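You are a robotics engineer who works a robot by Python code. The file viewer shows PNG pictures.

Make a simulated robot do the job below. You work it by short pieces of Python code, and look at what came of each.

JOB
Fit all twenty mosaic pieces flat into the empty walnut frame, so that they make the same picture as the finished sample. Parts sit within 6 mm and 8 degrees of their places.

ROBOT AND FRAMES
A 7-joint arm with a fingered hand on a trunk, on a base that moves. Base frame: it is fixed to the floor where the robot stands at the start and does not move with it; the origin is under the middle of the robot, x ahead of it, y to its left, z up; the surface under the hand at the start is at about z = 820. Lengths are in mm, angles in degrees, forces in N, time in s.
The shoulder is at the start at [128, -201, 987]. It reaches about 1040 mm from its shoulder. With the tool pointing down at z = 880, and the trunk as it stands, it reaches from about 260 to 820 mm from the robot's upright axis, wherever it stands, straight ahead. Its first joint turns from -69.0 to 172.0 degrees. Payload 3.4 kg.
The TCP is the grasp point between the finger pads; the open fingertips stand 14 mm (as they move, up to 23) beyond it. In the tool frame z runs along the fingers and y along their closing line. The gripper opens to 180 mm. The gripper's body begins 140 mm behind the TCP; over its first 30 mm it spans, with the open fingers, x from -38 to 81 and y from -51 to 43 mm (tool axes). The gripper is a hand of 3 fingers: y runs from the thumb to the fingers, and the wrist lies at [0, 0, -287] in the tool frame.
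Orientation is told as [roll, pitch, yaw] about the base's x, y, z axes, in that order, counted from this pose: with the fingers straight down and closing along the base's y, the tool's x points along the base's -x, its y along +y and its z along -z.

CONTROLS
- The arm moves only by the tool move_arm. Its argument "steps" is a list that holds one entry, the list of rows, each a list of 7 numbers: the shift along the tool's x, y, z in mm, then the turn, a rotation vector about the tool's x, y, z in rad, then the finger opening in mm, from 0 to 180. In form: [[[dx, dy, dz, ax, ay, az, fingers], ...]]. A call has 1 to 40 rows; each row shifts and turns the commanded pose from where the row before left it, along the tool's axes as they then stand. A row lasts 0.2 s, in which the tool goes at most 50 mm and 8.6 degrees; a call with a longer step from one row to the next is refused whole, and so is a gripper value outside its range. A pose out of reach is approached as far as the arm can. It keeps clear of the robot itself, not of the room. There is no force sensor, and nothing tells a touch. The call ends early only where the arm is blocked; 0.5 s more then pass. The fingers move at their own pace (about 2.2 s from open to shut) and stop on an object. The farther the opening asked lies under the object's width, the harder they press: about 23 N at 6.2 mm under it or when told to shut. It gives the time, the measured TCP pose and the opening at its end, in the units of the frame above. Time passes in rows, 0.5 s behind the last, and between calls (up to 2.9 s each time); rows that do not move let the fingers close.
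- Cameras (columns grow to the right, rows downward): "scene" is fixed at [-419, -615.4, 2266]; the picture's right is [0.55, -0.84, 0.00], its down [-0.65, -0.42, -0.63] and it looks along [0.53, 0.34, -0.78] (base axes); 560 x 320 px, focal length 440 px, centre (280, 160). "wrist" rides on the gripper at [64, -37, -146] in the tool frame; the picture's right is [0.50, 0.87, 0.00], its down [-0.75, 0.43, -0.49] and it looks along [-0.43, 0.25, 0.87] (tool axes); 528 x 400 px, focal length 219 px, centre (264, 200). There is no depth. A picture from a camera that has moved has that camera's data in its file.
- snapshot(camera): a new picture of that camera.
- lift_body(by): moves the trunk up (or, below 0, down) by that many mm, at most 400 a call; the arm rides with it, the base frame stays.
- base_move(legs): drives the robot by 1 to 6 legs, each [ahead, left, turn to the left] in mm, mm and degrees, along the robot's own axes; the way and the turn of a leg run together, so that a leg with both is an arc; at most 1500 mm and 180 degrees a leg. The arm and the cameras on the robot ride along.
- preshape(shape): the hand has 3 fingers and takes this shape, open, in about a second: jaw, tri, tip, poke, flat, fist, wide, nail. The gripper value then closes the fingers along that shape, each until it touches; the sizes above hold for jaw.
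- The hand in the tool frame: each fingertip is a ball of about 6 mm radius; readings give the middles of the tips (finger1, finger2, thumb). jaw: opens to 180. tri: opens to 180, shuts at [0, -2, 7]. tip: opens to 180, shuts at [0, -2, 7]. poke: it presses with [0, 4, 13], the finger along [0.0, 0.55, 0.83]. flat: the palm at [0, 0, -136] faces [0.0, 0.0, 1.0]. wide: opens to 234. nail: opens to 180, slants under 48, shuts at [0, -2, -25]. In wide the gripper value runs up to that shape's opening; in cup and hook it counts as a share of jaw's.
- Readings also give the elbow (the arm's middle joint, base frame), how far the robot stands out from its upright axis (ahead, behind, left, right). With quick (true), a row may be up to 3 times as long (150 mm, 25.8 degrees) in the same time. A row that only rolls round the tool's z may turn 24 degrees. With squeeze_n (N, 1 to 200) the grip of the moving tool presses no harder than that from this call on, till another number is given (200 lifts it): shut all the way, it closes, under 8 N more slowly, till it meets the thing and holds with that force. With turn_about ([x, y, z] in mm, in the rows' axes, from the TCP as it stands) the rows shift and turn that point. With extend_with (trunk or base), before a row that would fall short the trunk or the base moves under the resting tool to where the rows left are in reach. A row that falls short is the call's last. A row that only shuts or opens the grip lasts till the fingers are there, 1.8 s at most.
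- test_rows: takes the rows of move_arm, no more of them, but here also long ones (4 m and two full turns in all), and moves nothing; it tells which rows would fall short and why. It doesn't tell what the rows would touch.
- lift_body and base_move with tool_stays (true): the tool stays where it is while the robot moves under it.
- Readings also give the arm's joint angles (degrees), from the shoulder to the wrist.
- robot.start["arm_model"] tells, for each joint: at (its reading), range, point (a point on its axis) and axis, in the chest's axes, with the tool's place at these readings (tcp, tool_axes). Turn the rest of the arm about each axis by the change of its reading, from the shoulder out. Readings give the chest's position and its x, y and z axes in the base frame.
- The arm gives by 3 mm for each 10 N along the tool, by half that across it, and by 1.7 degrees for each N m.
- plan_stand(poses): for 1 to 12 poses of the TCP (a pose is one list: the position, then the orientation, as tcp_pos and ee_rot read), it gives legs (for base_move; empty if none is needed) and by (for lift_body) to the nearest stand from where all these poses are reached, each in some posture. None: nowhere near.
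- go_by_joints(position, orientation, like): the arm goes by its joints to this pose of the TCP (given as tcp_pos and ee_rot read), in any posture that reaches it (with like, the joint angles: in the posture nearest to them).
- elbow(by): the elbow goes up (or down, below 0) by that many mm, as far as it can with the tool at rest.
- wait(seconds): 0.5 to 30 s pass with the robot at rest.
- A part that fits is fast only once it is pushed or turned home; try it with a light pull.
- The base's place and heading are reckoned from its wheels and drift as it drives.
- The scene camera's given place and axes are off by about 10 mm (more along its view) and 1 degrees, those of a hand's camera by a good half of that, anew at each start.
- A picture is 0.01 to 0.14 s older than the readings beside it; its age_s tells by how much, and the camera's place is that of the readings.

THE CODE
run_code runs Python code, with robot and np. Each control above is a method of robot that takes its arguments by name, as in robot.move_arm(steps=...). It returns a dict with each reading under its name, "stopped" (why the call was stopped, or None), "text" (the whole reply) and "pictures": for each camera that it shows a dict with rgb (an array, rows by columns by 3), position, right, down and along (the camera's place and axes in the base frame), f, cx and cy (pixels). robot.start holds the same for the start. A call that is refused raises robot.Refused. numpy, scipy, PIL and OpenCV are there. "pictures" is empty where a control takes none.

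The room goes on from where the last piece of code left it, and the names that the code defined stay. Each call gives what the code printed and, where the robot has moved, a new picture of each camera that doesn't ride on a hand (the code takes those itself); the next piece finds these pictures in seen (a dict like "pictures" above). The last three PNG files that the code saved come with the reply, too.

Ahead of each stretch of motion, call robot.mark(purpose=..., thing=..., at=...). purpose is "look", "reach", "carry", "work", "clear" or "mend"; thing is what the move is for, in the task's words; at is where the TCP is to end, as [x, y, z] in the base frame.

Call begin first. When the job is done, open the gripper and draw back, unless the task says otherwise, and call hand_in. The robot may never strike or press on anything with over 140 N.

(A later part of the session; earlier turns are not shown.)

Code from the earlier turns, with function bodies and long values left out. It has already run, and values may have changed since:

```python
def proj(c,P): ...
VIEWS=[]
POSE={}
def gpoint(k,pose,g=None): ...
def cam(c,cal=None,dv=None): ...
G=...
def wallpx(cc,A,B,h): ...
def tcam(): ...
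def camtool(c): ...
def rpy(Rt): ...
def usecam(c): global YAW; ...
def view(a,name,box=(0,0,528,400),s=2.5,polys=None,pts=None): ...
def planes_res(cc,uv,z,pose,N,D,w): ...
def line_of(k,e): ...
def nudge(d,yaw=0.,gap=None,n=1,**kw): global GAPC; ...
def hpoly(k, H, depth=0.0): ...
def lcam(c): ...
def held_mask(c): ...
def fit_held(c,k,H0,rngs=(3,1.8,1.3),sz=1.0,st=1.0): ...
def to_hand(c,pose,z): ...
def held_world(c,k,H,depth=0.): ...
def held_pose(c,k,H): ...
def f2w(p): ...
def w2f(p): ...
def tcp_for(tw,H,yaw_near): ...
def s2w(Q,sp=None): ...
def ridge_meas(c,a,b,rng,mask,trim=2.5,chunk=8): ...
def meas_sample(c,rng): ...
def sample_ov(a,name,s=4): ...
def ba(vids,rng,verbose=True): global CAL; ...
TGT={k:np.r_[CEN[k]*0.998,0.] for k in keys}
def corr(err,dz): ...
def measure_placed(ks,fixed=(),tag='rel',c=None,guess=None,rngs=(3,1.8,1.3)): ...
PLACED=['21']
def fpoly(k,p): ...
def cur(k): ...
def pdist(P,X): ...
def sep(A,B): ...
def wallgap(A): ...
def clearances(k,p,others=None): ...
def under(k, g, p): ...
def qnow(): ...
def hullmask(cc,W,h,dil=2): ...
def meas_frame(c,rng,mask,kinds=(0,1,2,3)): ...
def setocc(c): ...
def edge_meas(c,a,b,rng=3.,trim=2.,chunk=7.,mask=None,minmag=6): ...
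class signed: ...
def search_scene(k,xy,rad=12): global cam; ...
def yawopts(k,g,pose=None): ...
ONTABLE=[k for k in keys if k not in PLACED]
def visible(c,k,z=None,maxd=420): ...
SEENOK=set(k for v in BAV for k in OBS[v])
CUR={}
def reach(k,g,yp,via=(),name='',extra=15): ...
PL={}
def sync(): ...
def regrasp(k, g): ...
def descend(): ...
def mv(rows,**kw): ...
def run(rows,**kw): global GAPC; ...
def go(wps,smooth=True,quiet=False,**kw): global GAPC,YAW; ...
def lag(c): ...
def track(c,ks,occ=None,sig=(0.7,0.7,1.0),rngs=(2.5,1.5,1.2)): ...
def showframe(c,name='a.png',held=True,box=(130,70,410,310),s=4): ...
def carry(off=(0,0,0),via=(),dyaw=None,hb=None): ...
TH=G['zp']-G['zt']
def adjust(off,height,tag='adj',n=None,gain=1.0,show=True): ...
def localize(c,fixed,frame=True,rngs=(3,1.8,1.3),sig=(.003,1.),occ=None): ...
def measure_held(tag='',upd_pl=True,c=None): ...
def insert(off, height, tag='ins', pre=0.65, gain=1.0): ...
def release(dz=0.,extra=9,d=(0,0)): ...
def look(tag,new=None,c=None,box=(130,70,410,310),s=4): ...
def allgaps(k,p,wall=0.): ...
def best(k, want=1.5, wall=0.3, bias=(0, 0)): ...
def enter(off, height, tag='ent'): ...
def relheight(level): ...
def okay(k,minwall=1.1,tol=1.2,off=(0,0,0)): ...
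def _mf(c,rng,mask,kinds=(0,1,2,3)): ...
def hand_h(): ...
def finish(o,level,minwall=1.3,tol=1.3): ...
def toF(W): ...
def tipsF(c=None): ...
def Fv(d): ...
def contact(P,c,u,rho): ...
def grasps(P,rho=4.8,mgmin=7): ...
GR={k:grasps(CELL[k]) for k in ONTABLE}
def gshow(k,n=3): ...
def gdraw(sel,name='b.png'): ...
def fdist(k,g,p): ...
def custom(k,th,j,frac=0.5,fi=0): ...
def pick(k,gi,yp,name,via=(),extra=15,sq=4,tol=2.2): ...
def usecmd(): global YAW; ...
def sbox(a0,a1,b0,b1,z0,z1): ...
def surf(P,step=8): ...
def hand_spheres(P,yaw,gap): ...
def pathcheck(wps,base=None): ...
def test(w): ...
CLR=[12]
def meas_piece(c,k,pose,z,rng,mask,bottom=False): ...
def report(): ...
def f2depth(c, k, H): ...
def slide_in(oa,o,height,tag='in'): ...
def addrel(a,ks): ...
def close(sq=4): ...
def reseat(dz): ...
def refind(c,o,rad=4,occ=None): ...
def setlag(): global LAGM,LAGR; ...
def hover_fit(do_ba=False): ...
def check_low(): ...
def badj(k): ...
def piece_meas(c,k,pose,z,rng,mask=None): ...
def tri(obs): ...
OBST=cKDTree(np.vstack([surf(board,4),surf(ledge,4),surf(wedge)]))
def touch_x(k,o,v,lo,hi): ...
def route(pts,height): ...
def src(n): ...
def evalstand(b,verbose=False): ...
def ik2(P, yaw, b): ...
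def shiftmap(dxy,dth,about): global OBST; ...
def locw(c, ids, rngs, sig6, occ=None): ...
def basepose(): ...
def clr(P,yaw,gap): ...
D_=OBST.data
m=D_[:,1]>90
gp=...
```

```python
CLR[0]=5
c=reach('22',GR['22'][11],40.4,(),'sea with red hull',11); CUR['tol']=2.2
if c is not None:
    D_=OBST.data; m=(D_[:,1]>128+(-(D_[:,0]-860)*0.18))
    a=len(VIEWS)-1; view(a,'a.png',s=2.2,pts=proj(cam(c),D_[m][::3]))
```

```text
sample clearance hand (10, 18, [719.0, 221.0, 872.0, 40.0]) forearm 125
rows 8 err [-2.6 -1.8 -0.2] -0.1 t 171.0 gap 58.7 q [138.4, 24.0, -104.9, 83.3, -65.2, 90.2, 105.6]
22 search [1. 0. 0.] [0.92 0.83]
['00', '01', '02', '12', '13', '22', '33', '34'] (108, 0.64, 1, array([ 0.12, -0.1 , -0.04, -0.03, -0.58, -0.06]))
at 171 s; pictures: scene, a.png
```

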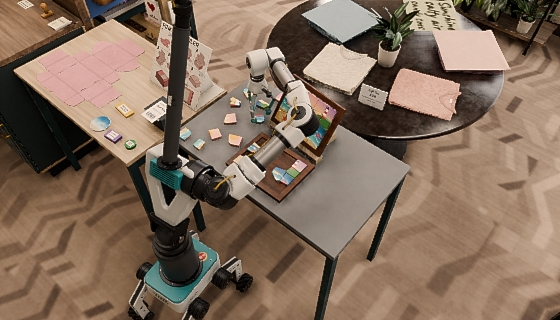

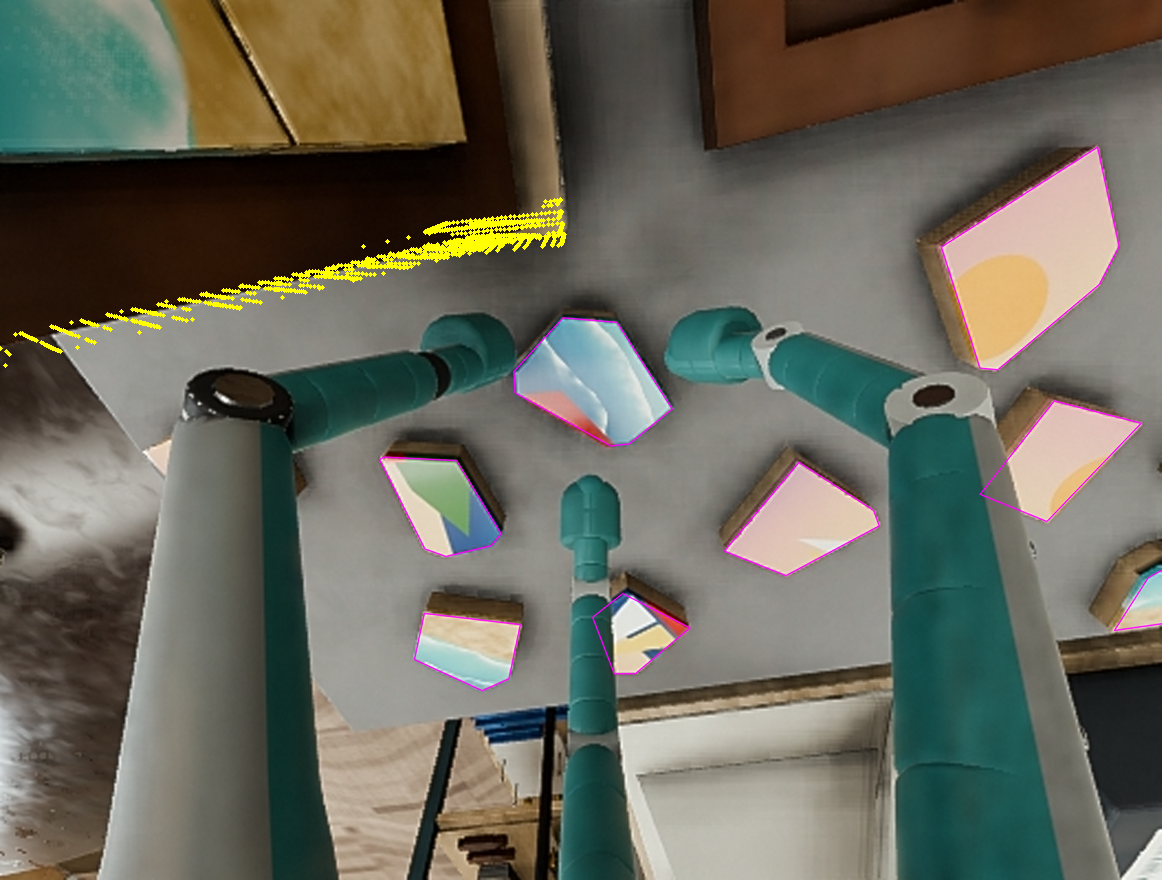

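```python
sync(); print(CUR['g']['th']); d=descend(); print(CUR['g']['th'],CUR['g']['ang'])
if np.linalg.norm(d[:2])<4.5 and abs(d[2])<3.5: close(4)
```

```text
18
low: offset in hand [-2.06  2.5  -0.56  0.6 ] z by readings 0.63 33 0.17
18 [-12.3501633  -32.04515675   4.35751767]
corrected on closing
t 173.5 tcp [719.5, 218.7, 841.5] gap 45.3 tips [[24.1, 12.7, 6.5], [-26.1, 15.0, 7.5], [0.1, -27.0, 7.3]] 
held [  0.91   7.19  -6.13 257.34  -0.31  -1.15] vs plan [ 1.26  1.8  -1.63  5.34 -0.31 -1.15] 33 0.17 f2 depth px 5.0
at 173 s; pictures: scene, g.png
```

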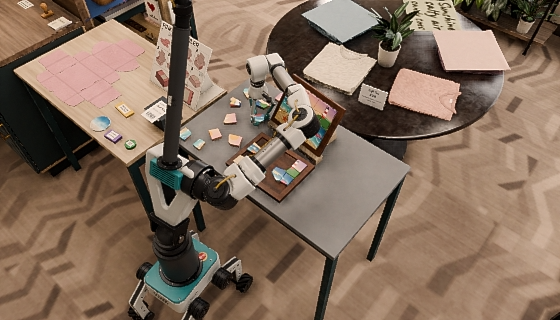

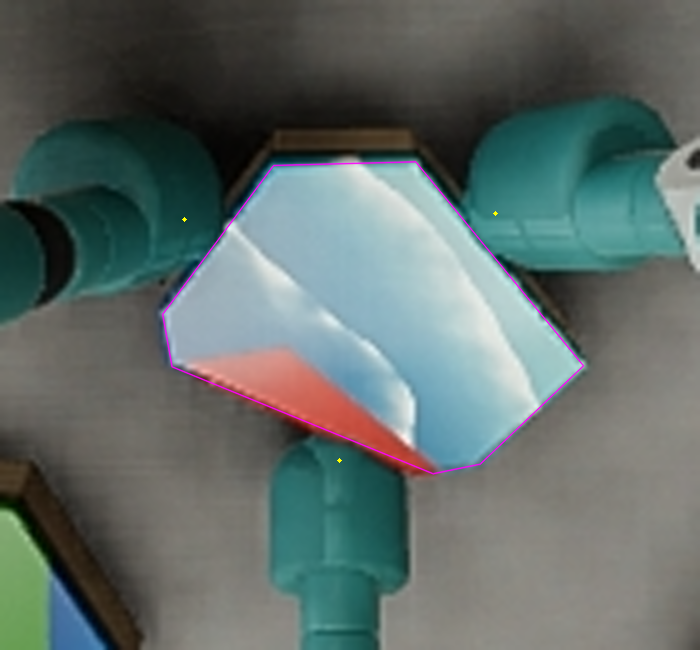

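```python
c=VIEWS[-1]; k='22'
with signed(): H,n,e=fit_held(c,k,CUR['H'],rngs=(2,1.3),sz=1.5,st=2)
print(H.round(2),n,e,f2depth(c,k,H))
for cv in VIEWS[-3:]:
    vis=[o for o in ONTABLE if o!=k and o in SEENOK and visible(cv,o,maxd=380)]; z0=camtool(cv)[0][2]; dv0=cv['dv'].copy()
    print(cv['tag'],localize(cv,vis,rngs=(2.5,1.5),sig=(.002,1.5)),'z',round(z0,2),'->',camtool(cv)[0].round(2),'reading',cv['tcp'],'lag',lag(cv)[0]); cv['dv']=dv0
print([ (v['tag'],round(f2depth(v,v['tag'][4:],CUR['H']),1)) for v in VIEWS[-1:]])
```

```text
[  1.24   7.41  -7.17 257.41   0.57  -1.81] 32 0.21497226128059072 5.036878279111292
hov22 (104, 0.69, 2, array([ 0.03, -0.14, -0.05, -0.14, -0.3 ,  0.15])) z 871.79 -> [716.81 219.92 871.9 ] reading [716.5 219.  871.8] lag [-2.93  1.44 31.38]
low22 (90, 0.6, 2, array([ 0.11,  0.03, -0.02,  0.23, -0.22,  0.07])) z 840.62 -> [722.19 220.32 840.72] reading [722.2 220.5 840.3] lag [2.45 1.84 0.19]
grip22 (89, 0.59, 1, array([ 0.06, -0.02, -0.12,  0.66,  0.24,  0.16])) z 841.17 -> [719.36 220.44 841.32] reading [719.5 218.7 841.5] lag [-0.38  1.96  0.79]
[('grip22', 5.0)]
at 173 s; pictures: none, as the robot has not moved
```

```python
H0=CUR['H'].copy(); H0[2]=-4.9; H0[4:]=0
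with signed(): H,n,e=fit_held(c,k,H0,rngs=(2,1.3),sz=0.25,st=1)
CUR['H']=H; print(H.round(2),e)
o=best('22',1.8); print(tcp_for(f2w(TGT['22']+o),H,10))
c=carry(o,via=[(650,205)],dyaw=10)
```

```text
[  0.66   6.99  -5.35 257.23  -0.93  -0.55] 0.19489324943546776
best [-0.21 -0.05  0.26] {'21': 1.76, '11': 2.01, '23': 1.75, '32': 2.24}
(array([500.61079398,  21.6187328 ]), np.float64(5.539386735579967))
sample clearance hand (10, 18, [718.0, 221.0, 841.0, 40.0]) forearm 110
rows 13 err [-0.3 -0.2  2.7] -0.2 t 176.7 gap 43.4 q [154.8, 64.9, -108.3, 128.0, -63.0, 96.6, 146.0]
over loc (150, 0.47, 3, array([-0.02,  0.21,  0.15,  0.21,  0.36,  0.24])) lag [-0.89  0.32  3.21] [-0.46  0.19  0.76] 
  H [  0.39   7.06  -5.77 257.11  -1.83  -2.35] dH [-0.3  0.1 -0.4 -0.1] 33 0.23 
  off nominal [ 0.24 -0.78  0.32] height 19.8 clear {'21': 2.28, '11': 2.8, '23': 1.58, '32': 1.67} 
  nbr change {'21': ([0.0, 0.5, 0.8], 12), '31': ([0.1, -0.4, 0.5], 6), '11': ([0.0, -0.1, 0.1], 7), '23': ([0.3, -0.4, 0.3], 19), '32': ([-0.1, -0.2, -0.1], 16)}
at 177 s; pictures: scene, a.png
```

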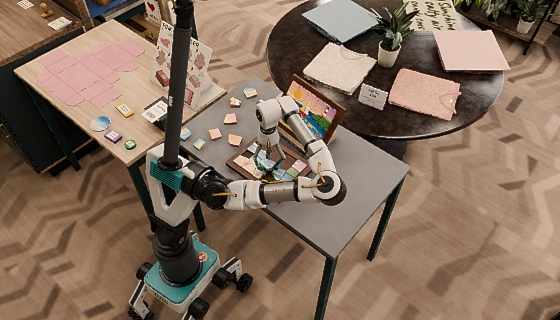

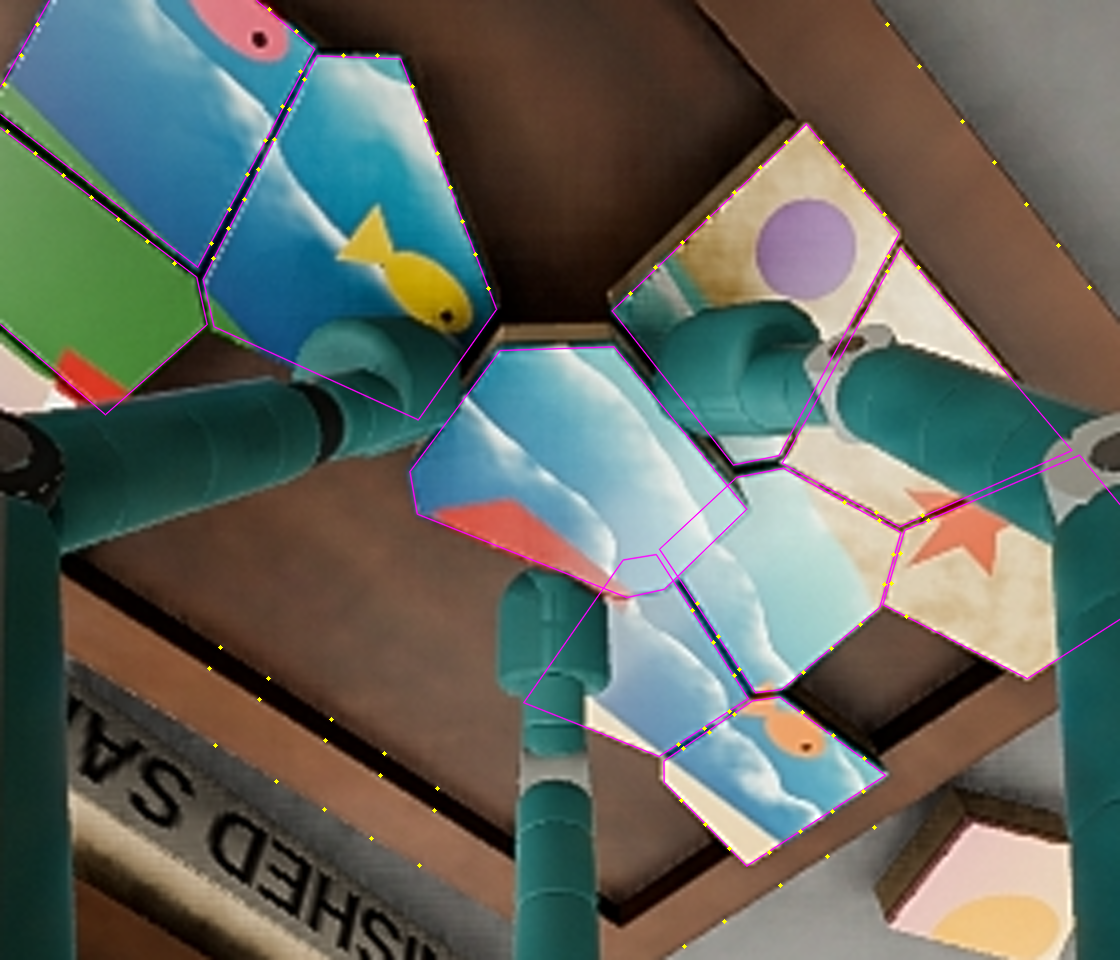

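```python
o=best('22',1.9)
c=adjust(o,15.6)
```

```text
best [-0.21 -0.02  0.09] {'21': 1.9, '11': 1.98, '23': 1.89, '32': 2.47}
t 177.3 tcp [500.7, 21.7, 869.8] gap 43.7 tips [[23.8, 13.5, 7.4], [-26.1, 15.0, 7.5], [0.1, -27.0, 7.3]] 
adj loc (152, 0.41, 1, array([ 0.02,  0.14,  0.12, -0.19, -0.23,  1.05])) lag [-1.46 -0.29  3.19] [-0.48  0.26  0.99] 
  H [  0.59   7.26  -6.11 257.24  -1.82  -3.05] dH [ 0.2  0.2 -0.3  0.1] 33 0.21 
  off nominal [ 0.21 -0.32  0.46] height 15.3 clear {'21': 2.37, '11': 2.53, '23': 1.56, '32': 2.04} 
  nbr change {'21': ([-0.1, 0.0, -0.1], 14), '31': ([0.0, -0.4, 0.3], 7), '11': ([-0.0, -0.1, 0.1], 8), '23': ([0.0, -0.1, 0.1], 20), '32': ([-0.1, -0.1, -0.2], 16)}
  cmd [ 0.79  0.35 -4.17] got [ 0.22 -0.25 -4.19]
at 177 s; pictures: scene, a.png
```

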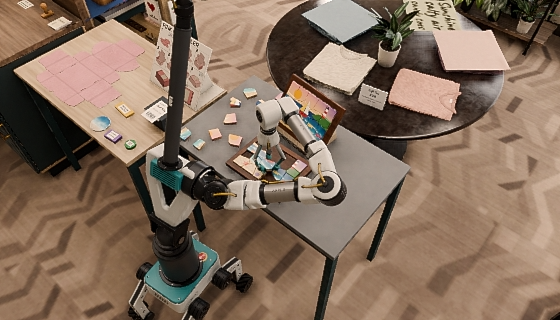

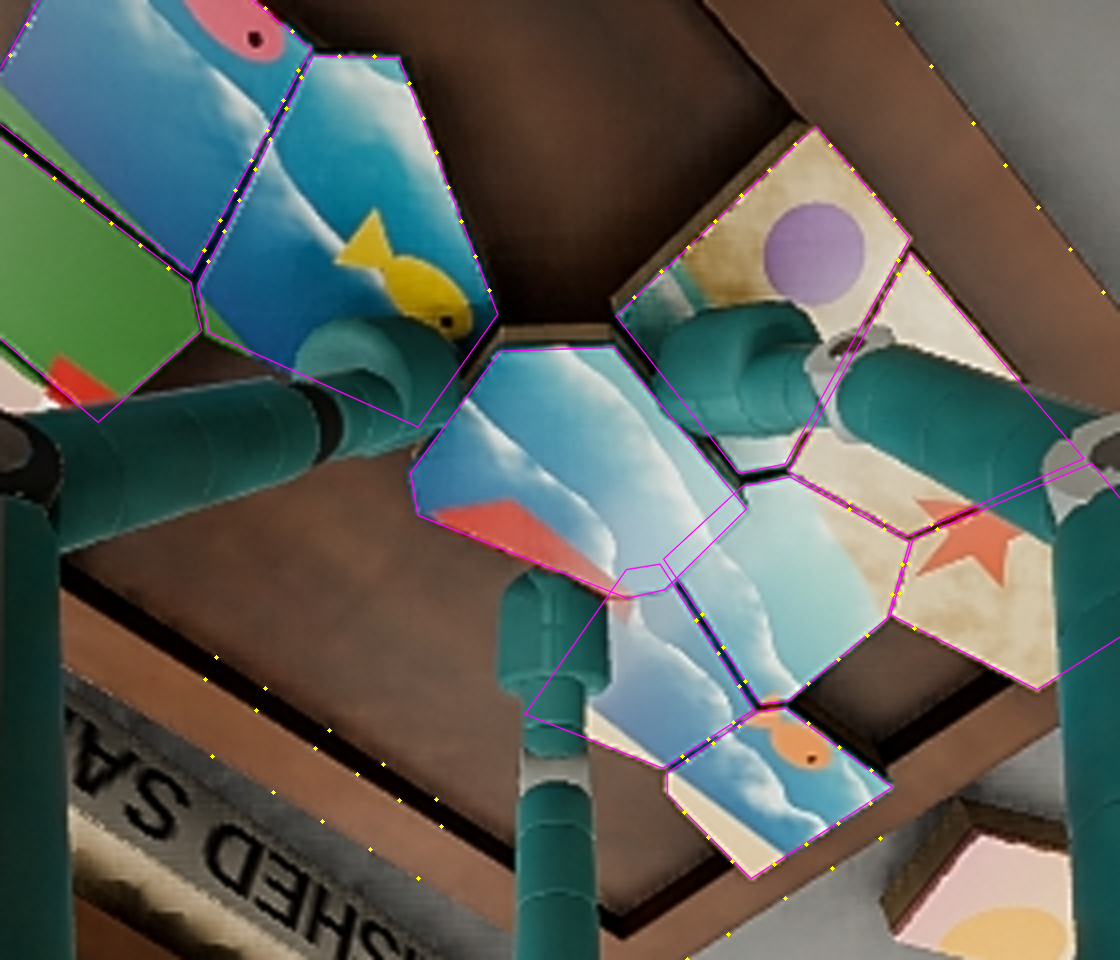

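```python
o2=np.array([-0.45,0.15,0.2])
c=adjust(o2,relheight(2)+0.3,n=2)
finish(o2,2,tol=1.3)
```

```text
t 178.1 tcp [502.4, 22.6, 863.1] gap 43.6 tips [[23.8, 13.5, 7.4], [-26.1, 15.0, 7.5], [0.1, -27.0, 7.3]] 
adj loc (159, 0.39, 0, array([-0.11,  0.11,  0.11,  0.47, -0.45, -0.12])) lag [-1.1   0.14  2.43] [-0.44  0.35  0.77] 
  H [  0.68   7.34  -6.31 257.36  -1.62  -3.27] dH [ 0.1  0.1 -0.2  0.1] 33 0.2 
  off nominal [-1.1   0.55  0.09] height 8.8 clear {'21': 1.2, '11': 0.97, '23': 2.74, '32': 3.1} 
  nbr change {'21': ([-0.1, 0.0, -0.1], 14), '31': ([-0.2, -0.3, 0.3], 8), '11': ([-0.0, -0.0, -0.0], 9), '23': ([0.0, 0.1, -0.1], 22), '32': ([-0.1, -0.0, 0.4], 17)}
  cmd [ 0.52  0.59 -5.48] got [ 0.88  1.06 -6.24]
tcp over support 15.0
t 179.2 tcp [502.4, 22.7, 863.1] gap 52.2 tips [[28.0, 17.0, 8.1], [-29.7, 16.5, 7.0], [-0.3, -31.8, 7.0]] 
rel22 loc (170, 0.42, 0, array([-0.11,  0.02,  0.11,  0.4 , -0.62, -0.48])) lag [-1.04  0.09  2.17] [-0.44  0.26  0.76]
  flat check: top -0.77 tilt [ 0.  -3.7] 31 0.16
   31 off [0.36 0.02 0.08] change [0.5 0.1 0. ] (9, 4) 0.17 
   24 off [ 0.97 -1.29  1.03] change [-0.   0.   0.9] (27, 3) 0.2 
   14 off [ 0.13 -0.45 -0.56] change [-0.3  0.3 -1.2] (18, 3) 0.14 
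   22 off [-0.69  0.68  4.52] change [0. 0. 0.] (18, 7) 0.21 
  clear {'21': 0.95, '11': 1.59, '23': 2.09, '32': 1.19}
drop shift [0.41 0.13 4.43] in hand [ 0.03 -0.43]
at 179 s; pictures: scene, a.png
```

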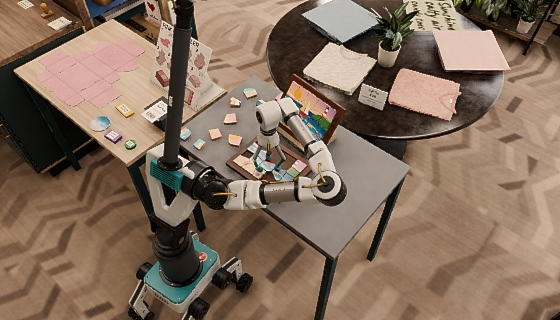

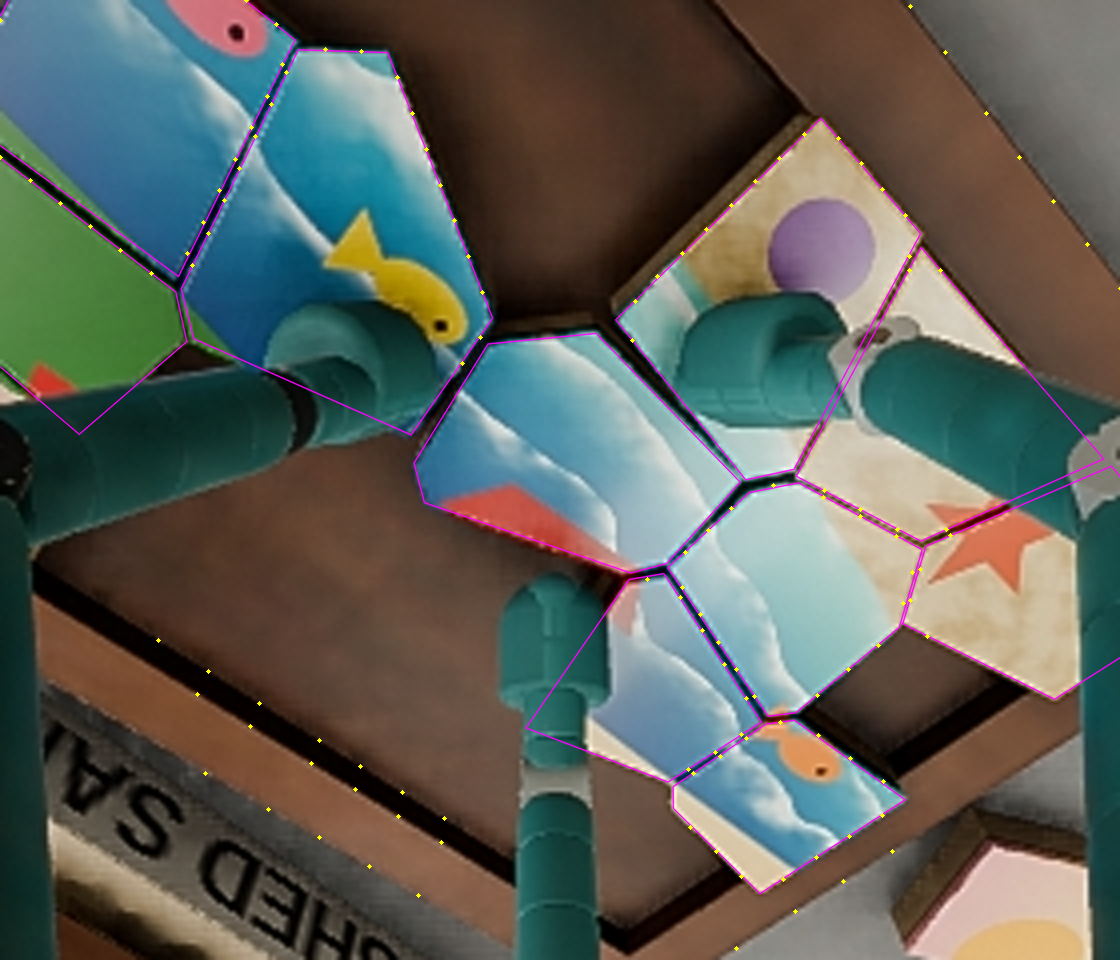

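```python
setlag()
gshow('20',5); o=best('20',1.8,0.0)
print(fpoly('20',TGT['20']).round(1).tolist())
for du in (0,-1,-2,-3,-4): print(du,clearances('20',TGT['20']+[du,o[1],o[2]]))
gdraw([('20',0)])
```

```text
20 # 0 th 68 sc 38.6 gap 37.8 [ 25.  -8. -23.] dl 0.0 mg 10.4 gapn 168 to 9 under [2, 1, 2] [(229, 147.1, 60.5, 46, 110), (349, 267.1, 180.5, -74, -10)]
20 # 22 th 80 sc 62.2 gap 39.0 [ 13. -20. -35.] dl 0.0 mg 6.8 gapn 168 to 9 under [2, 1, 2] [(241, 159.1, 72.5, 35, 98), (307, 39.1, 312.5, 155, -142), (361, 279.1, 192.5, -85, -22)]
20 # 23 th 56 sc 62.4 gap 39.5 [ 37.   4. -11.] dl 3.0 mg 8.9 gapn 168 to 9 under [2, 1, 2] [(217, 135.1, 48.5, 59, 121), (337, 255.1, 168.5, -61, 1)]
20 # 27 th 6 sc 68.7 gap 43.6 [ -1. -33.  39.] dl 3.0 mg 6.9 gapn 192 to 189 under [2, 2, 2] [(287, 205.1, 118.5, -12, 51), (407, 325.1, 238.5, -132, -69)]
20 # 58 th 32 sc 96.0 gap 46.9 [-27.  28.  13.] dl 3.0 mg -0.4 gapn 175 to 92 under [2, 2, 2] [(193, 111.1, 24.5, 82, 145), (313, 231.1, 144.5, -38, 25), (433, 351.1, 264.5, -158, -95)]
best [-0.62  0.62  0.  ] {'21': 0.82, '30': 1.59, '10': 1.65, 'L': 0.83}
[[-80.5, -37.7], [-83.1, -6.6], [-124.5, -8.7], [-124.5, -49.4]]
0 {'21': 0.21, '30': 1.44, '10': 1.68, 'L': 1.44}
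-1 {'21': 1.2, '30': 1.69, '10': 1.63, 'L': 0.44}
-2 {'21': 2.2, '30': 1.95, '10': 1.58, 'L': -0.56}
-3 {'21': 3.2, '30': 2.21, '10': 1.53, 'L': -1.56}
-4 {'21': 4.2, '30': 2.47, '10': 1.48, 'L': -2.56}
at 179 s; pictures: b.png
```

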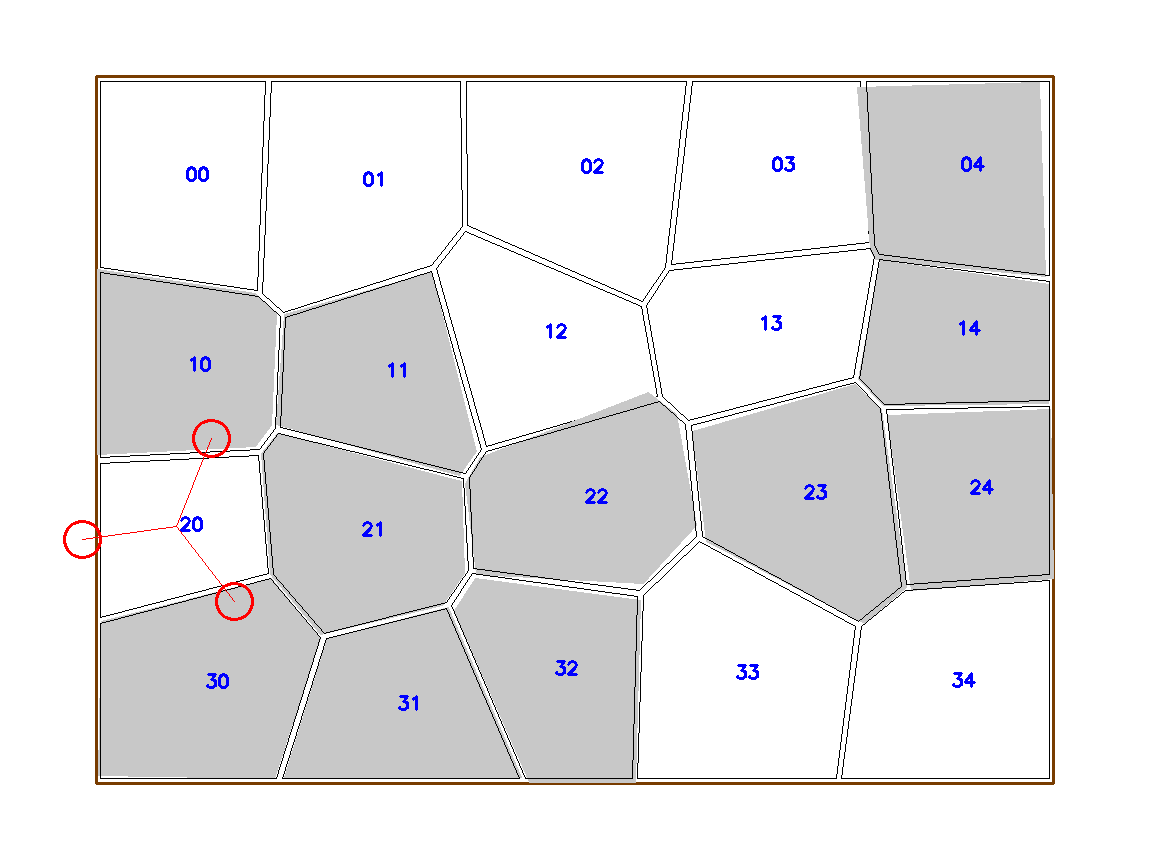

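```python
CLR[0]=10
pick('20',0,147.1,'shore at left wall');
```

```text
sample clearance hand (123, 2, [501.0, 22.0, 863.0, 5.0]) forearm 185
rows 20 err [ 2.7  1.4 -0.1] -0.7 t 184.0 gap 55.9 q [138.7, 7.6, -84.8, 110.1, -62.8, 89.2, 46.9]
20 search [2. 0. 0.] [1.   0.92]
['00', '01', '20', '34'] (79, 0.82, 5, array([ 0.3 ,  0.14,  0.05, -1.53, -0.25,  0.32]))
low: offset in hand [ 0.51 -0.62  0.76 -0.26] z by readings -0.63 31 0.11
t 186.7 tcp [452.0, 348.2, 841.1] gap 38.0 tips [[21.4, 11.9, 6.9], [-21.6, 11.9, 7.2], [-0.1, -26.1, 6.2]] 
held [ -2.45  -0.45  -4.77 201.13   0.76  -2.78] vs plan [-1.35 -1.13 -0.27 -0.87  0.76 -2.78] 31 0.08 f2 depth px 4.5
at 187 s; pictures: scene, a.png, g.png
```

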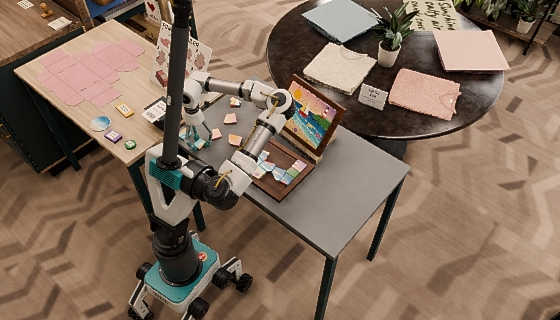

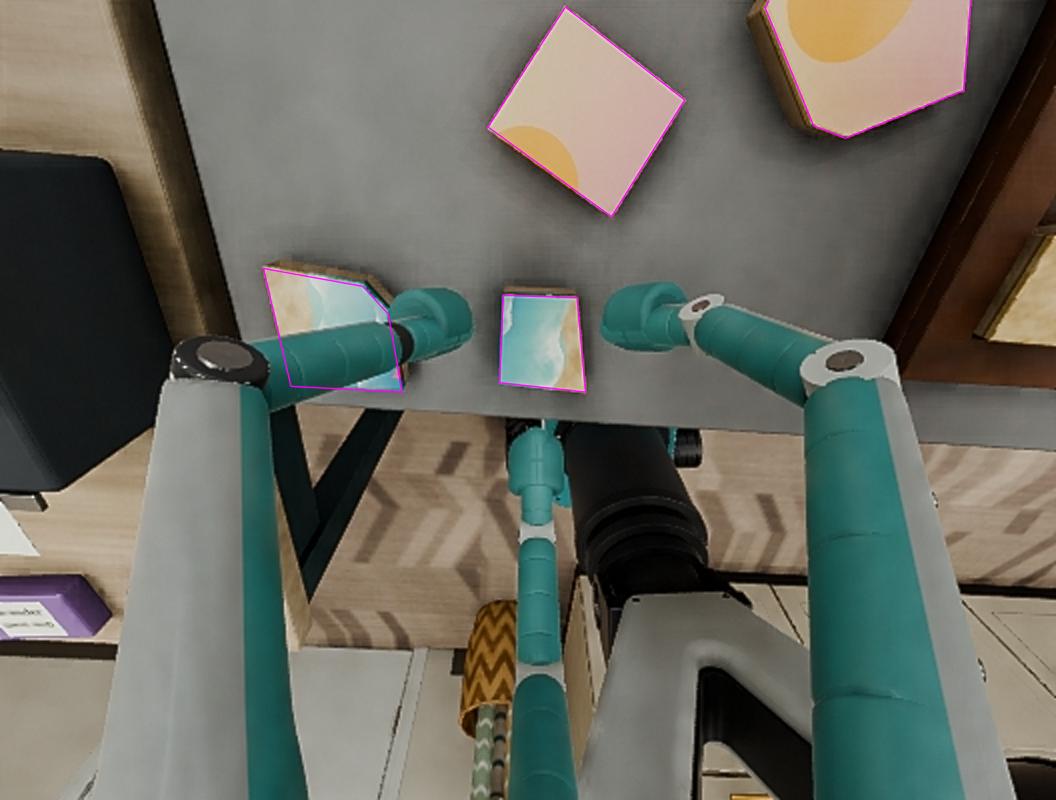

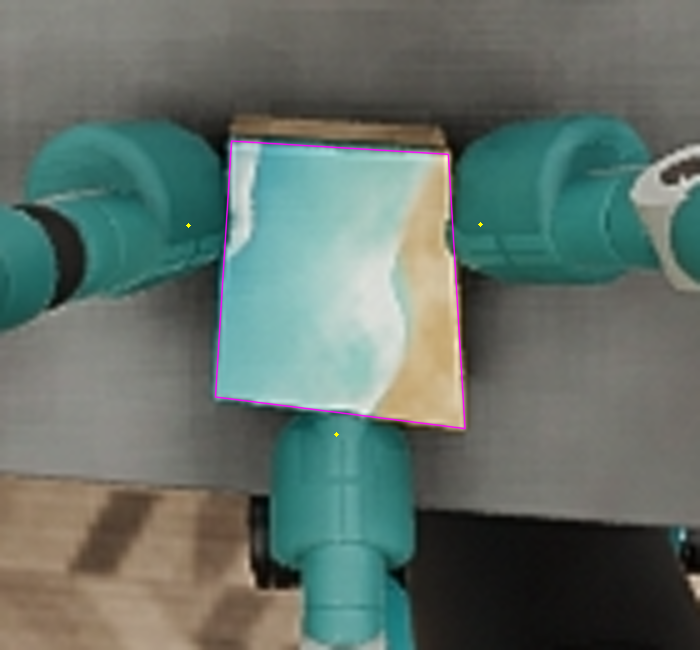

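```python
oa=np.array([-5,0.2,0.]); o=np.array([0.3,0.55,0.])
print(clearances('20',TGT['20']+oa),clearances('20',TGT['20']+o))
c=carry(oa,dyaw=60.5,hb=TH+2.8)
```

```text
{'21': 5.22, '30': 2.31, '10': 1.86, 'L': -3.56} {'21': -0.09, '30': 1.3, '10': 1.77, 'L': 1.74}
sample clearance hand (134, 17, [509.0, 142.0, 870.0, 61.0]) forearm 180
rows 16 err [-1.8 -0.5 -2.6] -0.4 t 190.4 gap 37.5 q [146.1, 44.3, -99.8, 125.1, -61.9, 88.5, 107.1]
over loc (210, 0.39, 0, array([-0.03, -0.02,  0.03, -1.15,  0.17, -0.38])) lag [-0.38  1.57  1.38] [-0.47 -0.22  0.64] 
  H [ -2.28  -0.39  -5.43 201.72   1.13  -1.91] dH [ 0.2  0.1 -0.7  0.6] 31 0.12 
  off nominal [-5.71 -2.    0.48] height 14.1 clear {'30': 0.37, '10': 3.87, 'L': -4.42} 
  nbr change {'21': ([0.2, 0.0, -0.1], 35), '30': ([0.2, -0.2, -0.3], 13), '31': ([-0.0, 0.1, -0.3], 37), '10': ([0.1, 0.0, 0.8], 9), '11': ([-0.2, -0.2, 0.6], 35)}
at 190 s; pictures: scene, a.png
```

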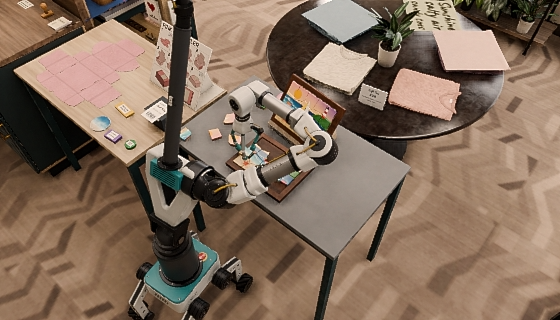

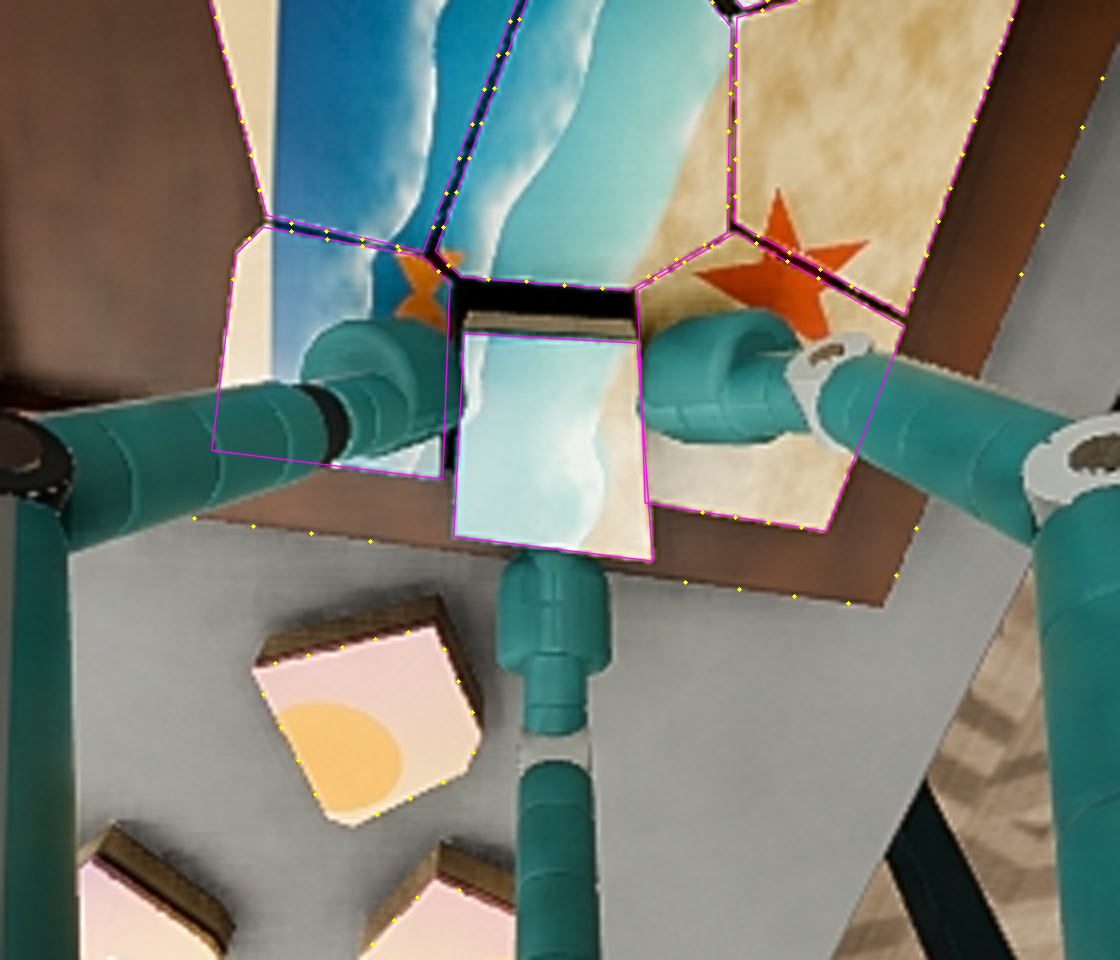

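```python
c=slide_in(oa,o,relheight(2)+0.3)
```

```text
t 191.7 tcp [508.5, 136.7, 864.3] gap 37.5 tips [[21.4, 11.9, 6.9], [-21.6, 11.9, 7.2], [-0.1, -26.1, 6.2]] 
in loc (204, 0.33, 0, array([-0.04, -0.05,  0.07, -0.56,  0.8 , -0.54])) lag [-1.06  2.07  1.42] [-0.36 -0.19  0.58] 
  H [ -1.96  -0.27  -6.1  201.31   0.7   -2.28] dH [ 0.3  0.1 -0.7 -0.4] 31 0.12 
  off nominal [-0.49 -0.2  -0.47] height 9.8 clear {'21': 1.08, '30': 1.13, '10': 2.16, 'L': 0.76} 
  nbr change {'21': ([-0.0, -0.0, 0.1], 26), '30': ([0.2, 0.0, -0.1], 11), '31': ([0.1, -0.0, -0.0], 33), '10': ([0.1, 0.1, 0.0], 11), '11': ([-0.2, -0.2, 0.3], 34)}
  cmd [ 1.76 -6.3  -3.64] got [ 0.99 -5.79 -3.63]
at 192 s; pictures: scene, a.png
```

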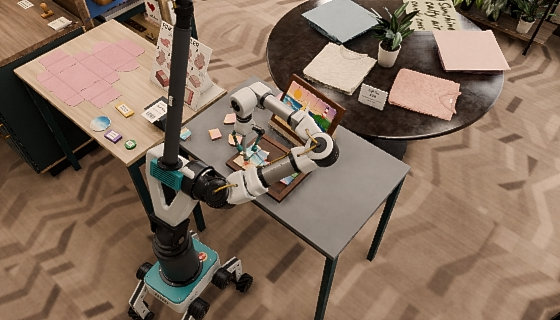

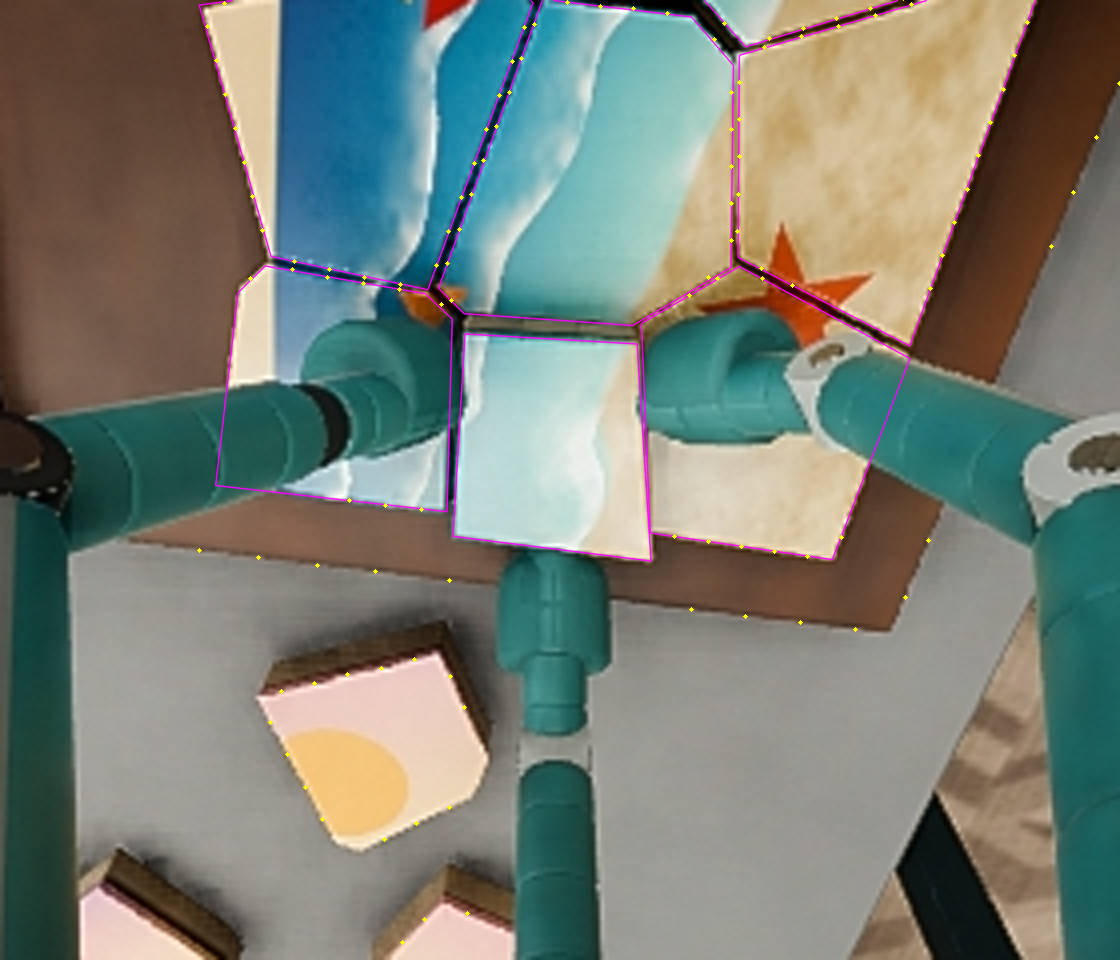

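```python
print(hand_h()-G['zq'])
c=release(d=(1.3,0.5))
```

```text
15.94067882400077
t 192.9 tcp [508.4, 134.4, 863.8] gap 45.4 tips [[25.2, 13.8, 8.6], [-24.4, 15.3, 8.4], [0.1, -29.7, 8.1]] 
rel20 loc (189, 0.34, 0, array([ 0.  , -0.19,  0.12, -0.62,  0.43,  0.36])) lag [-1.42  1.44  1.18] [-0.41 -0.32  0.6 ]
  flat check: top -1.92 tilt [ 0.4 -0.5] 28 0.1
   21 off [ 1.06 -0.4  -0.48] change [ 1.8 -0.   0.4] (31, 7) 0.28 
   11 off [-0.81 -0.02 -0.5 ] change [0.2 0.1 0.9] (31, 5) 0.35 NOT USED
   22 off [0.56 0.54 5.35] change [ 1.3 -0.1  0.8] (20, 4) 0.21 
   20 off [ 1.73  0.16 -0.42] change [0. 0. 0.] (19, 4) 0.18 
  clear {'21': 0.69, '30': 1.1, '10': 2.16, 'L': 3.01}
drop shift [2.23 0.36 0.04] in hand [-1.93 -1.17]
at 193 s; pictures: scene, a.png
```

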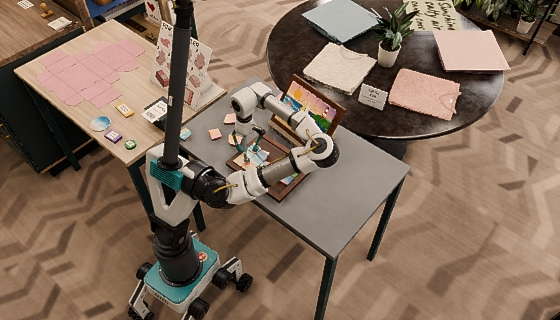

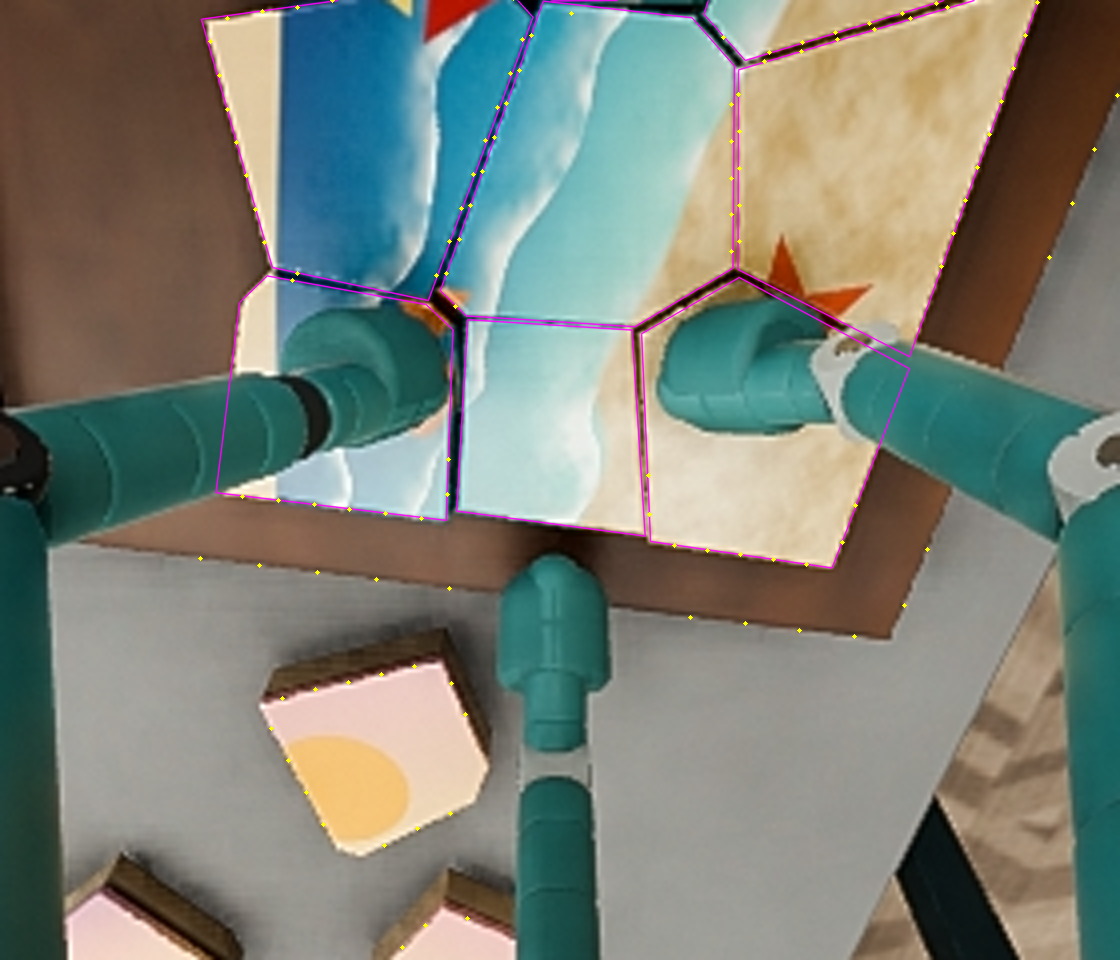

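```python
setlag()
gshow('33',5); o=best('33',1.8,0.0)
for oa in ([4,-0.5,0],[5,-2,0],[6,-2,0],[6,-3,0],[3,-2,0],[0.5,0.3,0]): print(oa,clearances('33',TGT['33']+oa))
gdraw([('33',0)])
print({k:(PL[k]-TGT[k]).round(1).tolist() for k in PLACED})
```

```text
33 # 0 th 46 sc 23.2 gap 52.6 [ 15.  12. -16.] dl 0.0 mg 10.9 gapn 151 to 346 under [2, 2, 1] [(113, 106.2, 38.5, 23, 116), (233, 226.2, 158.5, -97, -4), (367, -13.8, 278.5, 143, -124)]
33 # 6 th 6 sc 31.0 gap 60.2 [-13.   8.  24.] dl 0.0 mg 7.6 gapn 141 to 64 under [2, 2, 2] [(73, 66.2, -1.5, 63, 156), (193, 186.2, 118.5, -57, 36)]
33 # 15 th 58 sc 40.3 gap 53.4 [  3.   0. -28.] dl 0.0 mg 8.5 gapn 151 to 346 under [2, 2, 1] [(125, 118.2, 50.5, 11, 104), (245, 238.2, 170.5, -109, -16), (355, -1.8, 290.5, 131, -136)]
33 # 19 th 34 sc 51.7 gap 54.8 [27. 24. -4.] dl 0.0 mg 6.1 gapn 151 to 346 under [2, 2, 1] [(101, 94.2, 26.5, 35, 128), (221, 214.2, 146.5, -85, 8), (379, -25.8, 266.5, 155, -112)]
33 # 22 th 86 sc 54.6 gap 60.5 [-25. -28.  27.] dl 3.0 mg 7.5 gapn 175 to 266 under [2, 2, 1] [(153, 146.2, 78.5, -17, 76), (273, 266.2, 198.5, -137, -44)]
best [ 0.76 -0.41  0.28] {'23': 0.74, '32': 1.25, '22': 1.76, 'B': 0.87}
[4, -0.5, 0] {'23': -0.82, '32': 4.36, '22': 4.06, 'B': 0.91}
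[5, -2, 0] {'23': 0.05, '32': 5.4, '22': 5.84, 'B': -0.59}
[6, -2, 0] {'23': -0.41, 'B': -0.59}
[6, -3, 0] {'23': 0.48, 'B': -1.59}
[3, -2, 0] {'23': 0.98, '32': 3.4, '22': 4.46, 'B': -0.59}
[0.5, 0.3, 0] {'23': 0.12, '32': 0.84, '22': 1.07, 'B': 1.71}
{'21': [1.1, -0.4, -0.5], '30': [0.1, -0.3, -1.3], '31': [0.4, 0.0, -0.1], '24': [1.0, -1.3, 1.0], '14': [0.1, -0.4, -0.6], '10': [-0.9, 1.1, 0.4], '11': [-1.0, -0.1, -1.4], '23': [1.0, -0.9, 1.3], '04': [-1.6, -0.6, 1.5], '32': [0.9, -1.4, 0.3], '22': [0.6, 0.5, 5.3], '20': [1.7, 0.2, -0.4]}
at 193 s; pictures: b.png
```

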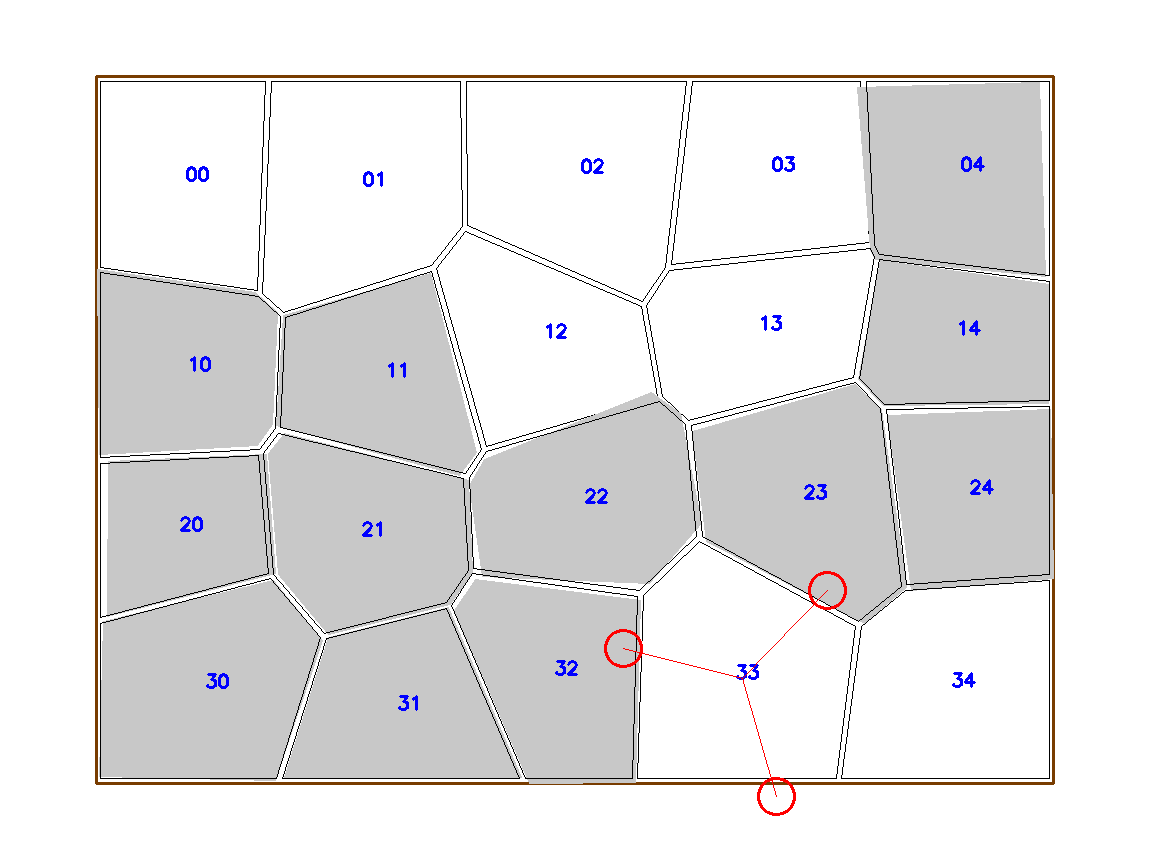

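```python
pick('33',0,106.2,'sand and surf, front row');
```

```text
sample clearance hand (52, 15, [633.0, 218.0, 894.0, 78.0]) forearm 123
rows 12 err [ 2.9 -2.  -0.3] -0.2 t 195.9 gap 69.3 q [129.2, -6.8, -101.2, 30.8, -69.6, 98.8, 21.2]
33 search [ 1. -1.  0.] [1.   0.81]
['01', '02', '12', '13', '33'] (36, 0.7, 1, array([-0.03,  0.06, -0.08,  0.09,  0.21,  0.44]))
low: offset in hand [-1.41 -1.42 -0.4  -0.28] z by readings -0.18 40 0.14
t 198.5 tcp [836.8, 352.6, 841.5] gap 50.5 tips [[27.8, 15.7, 6.4], [-27.1, 15.6, 7.7], [0.1, -31.8, 6.9]] 
held [  0.03   0.97  -5.9  223.04   2.04  -1.87] vs plan [-1.24 -0.31 -1.4  -0.96  2.04 -1.87] 40 0.14 f2 depth px 3.6
at 199 s; pictures: scene, a.png, g.png
```

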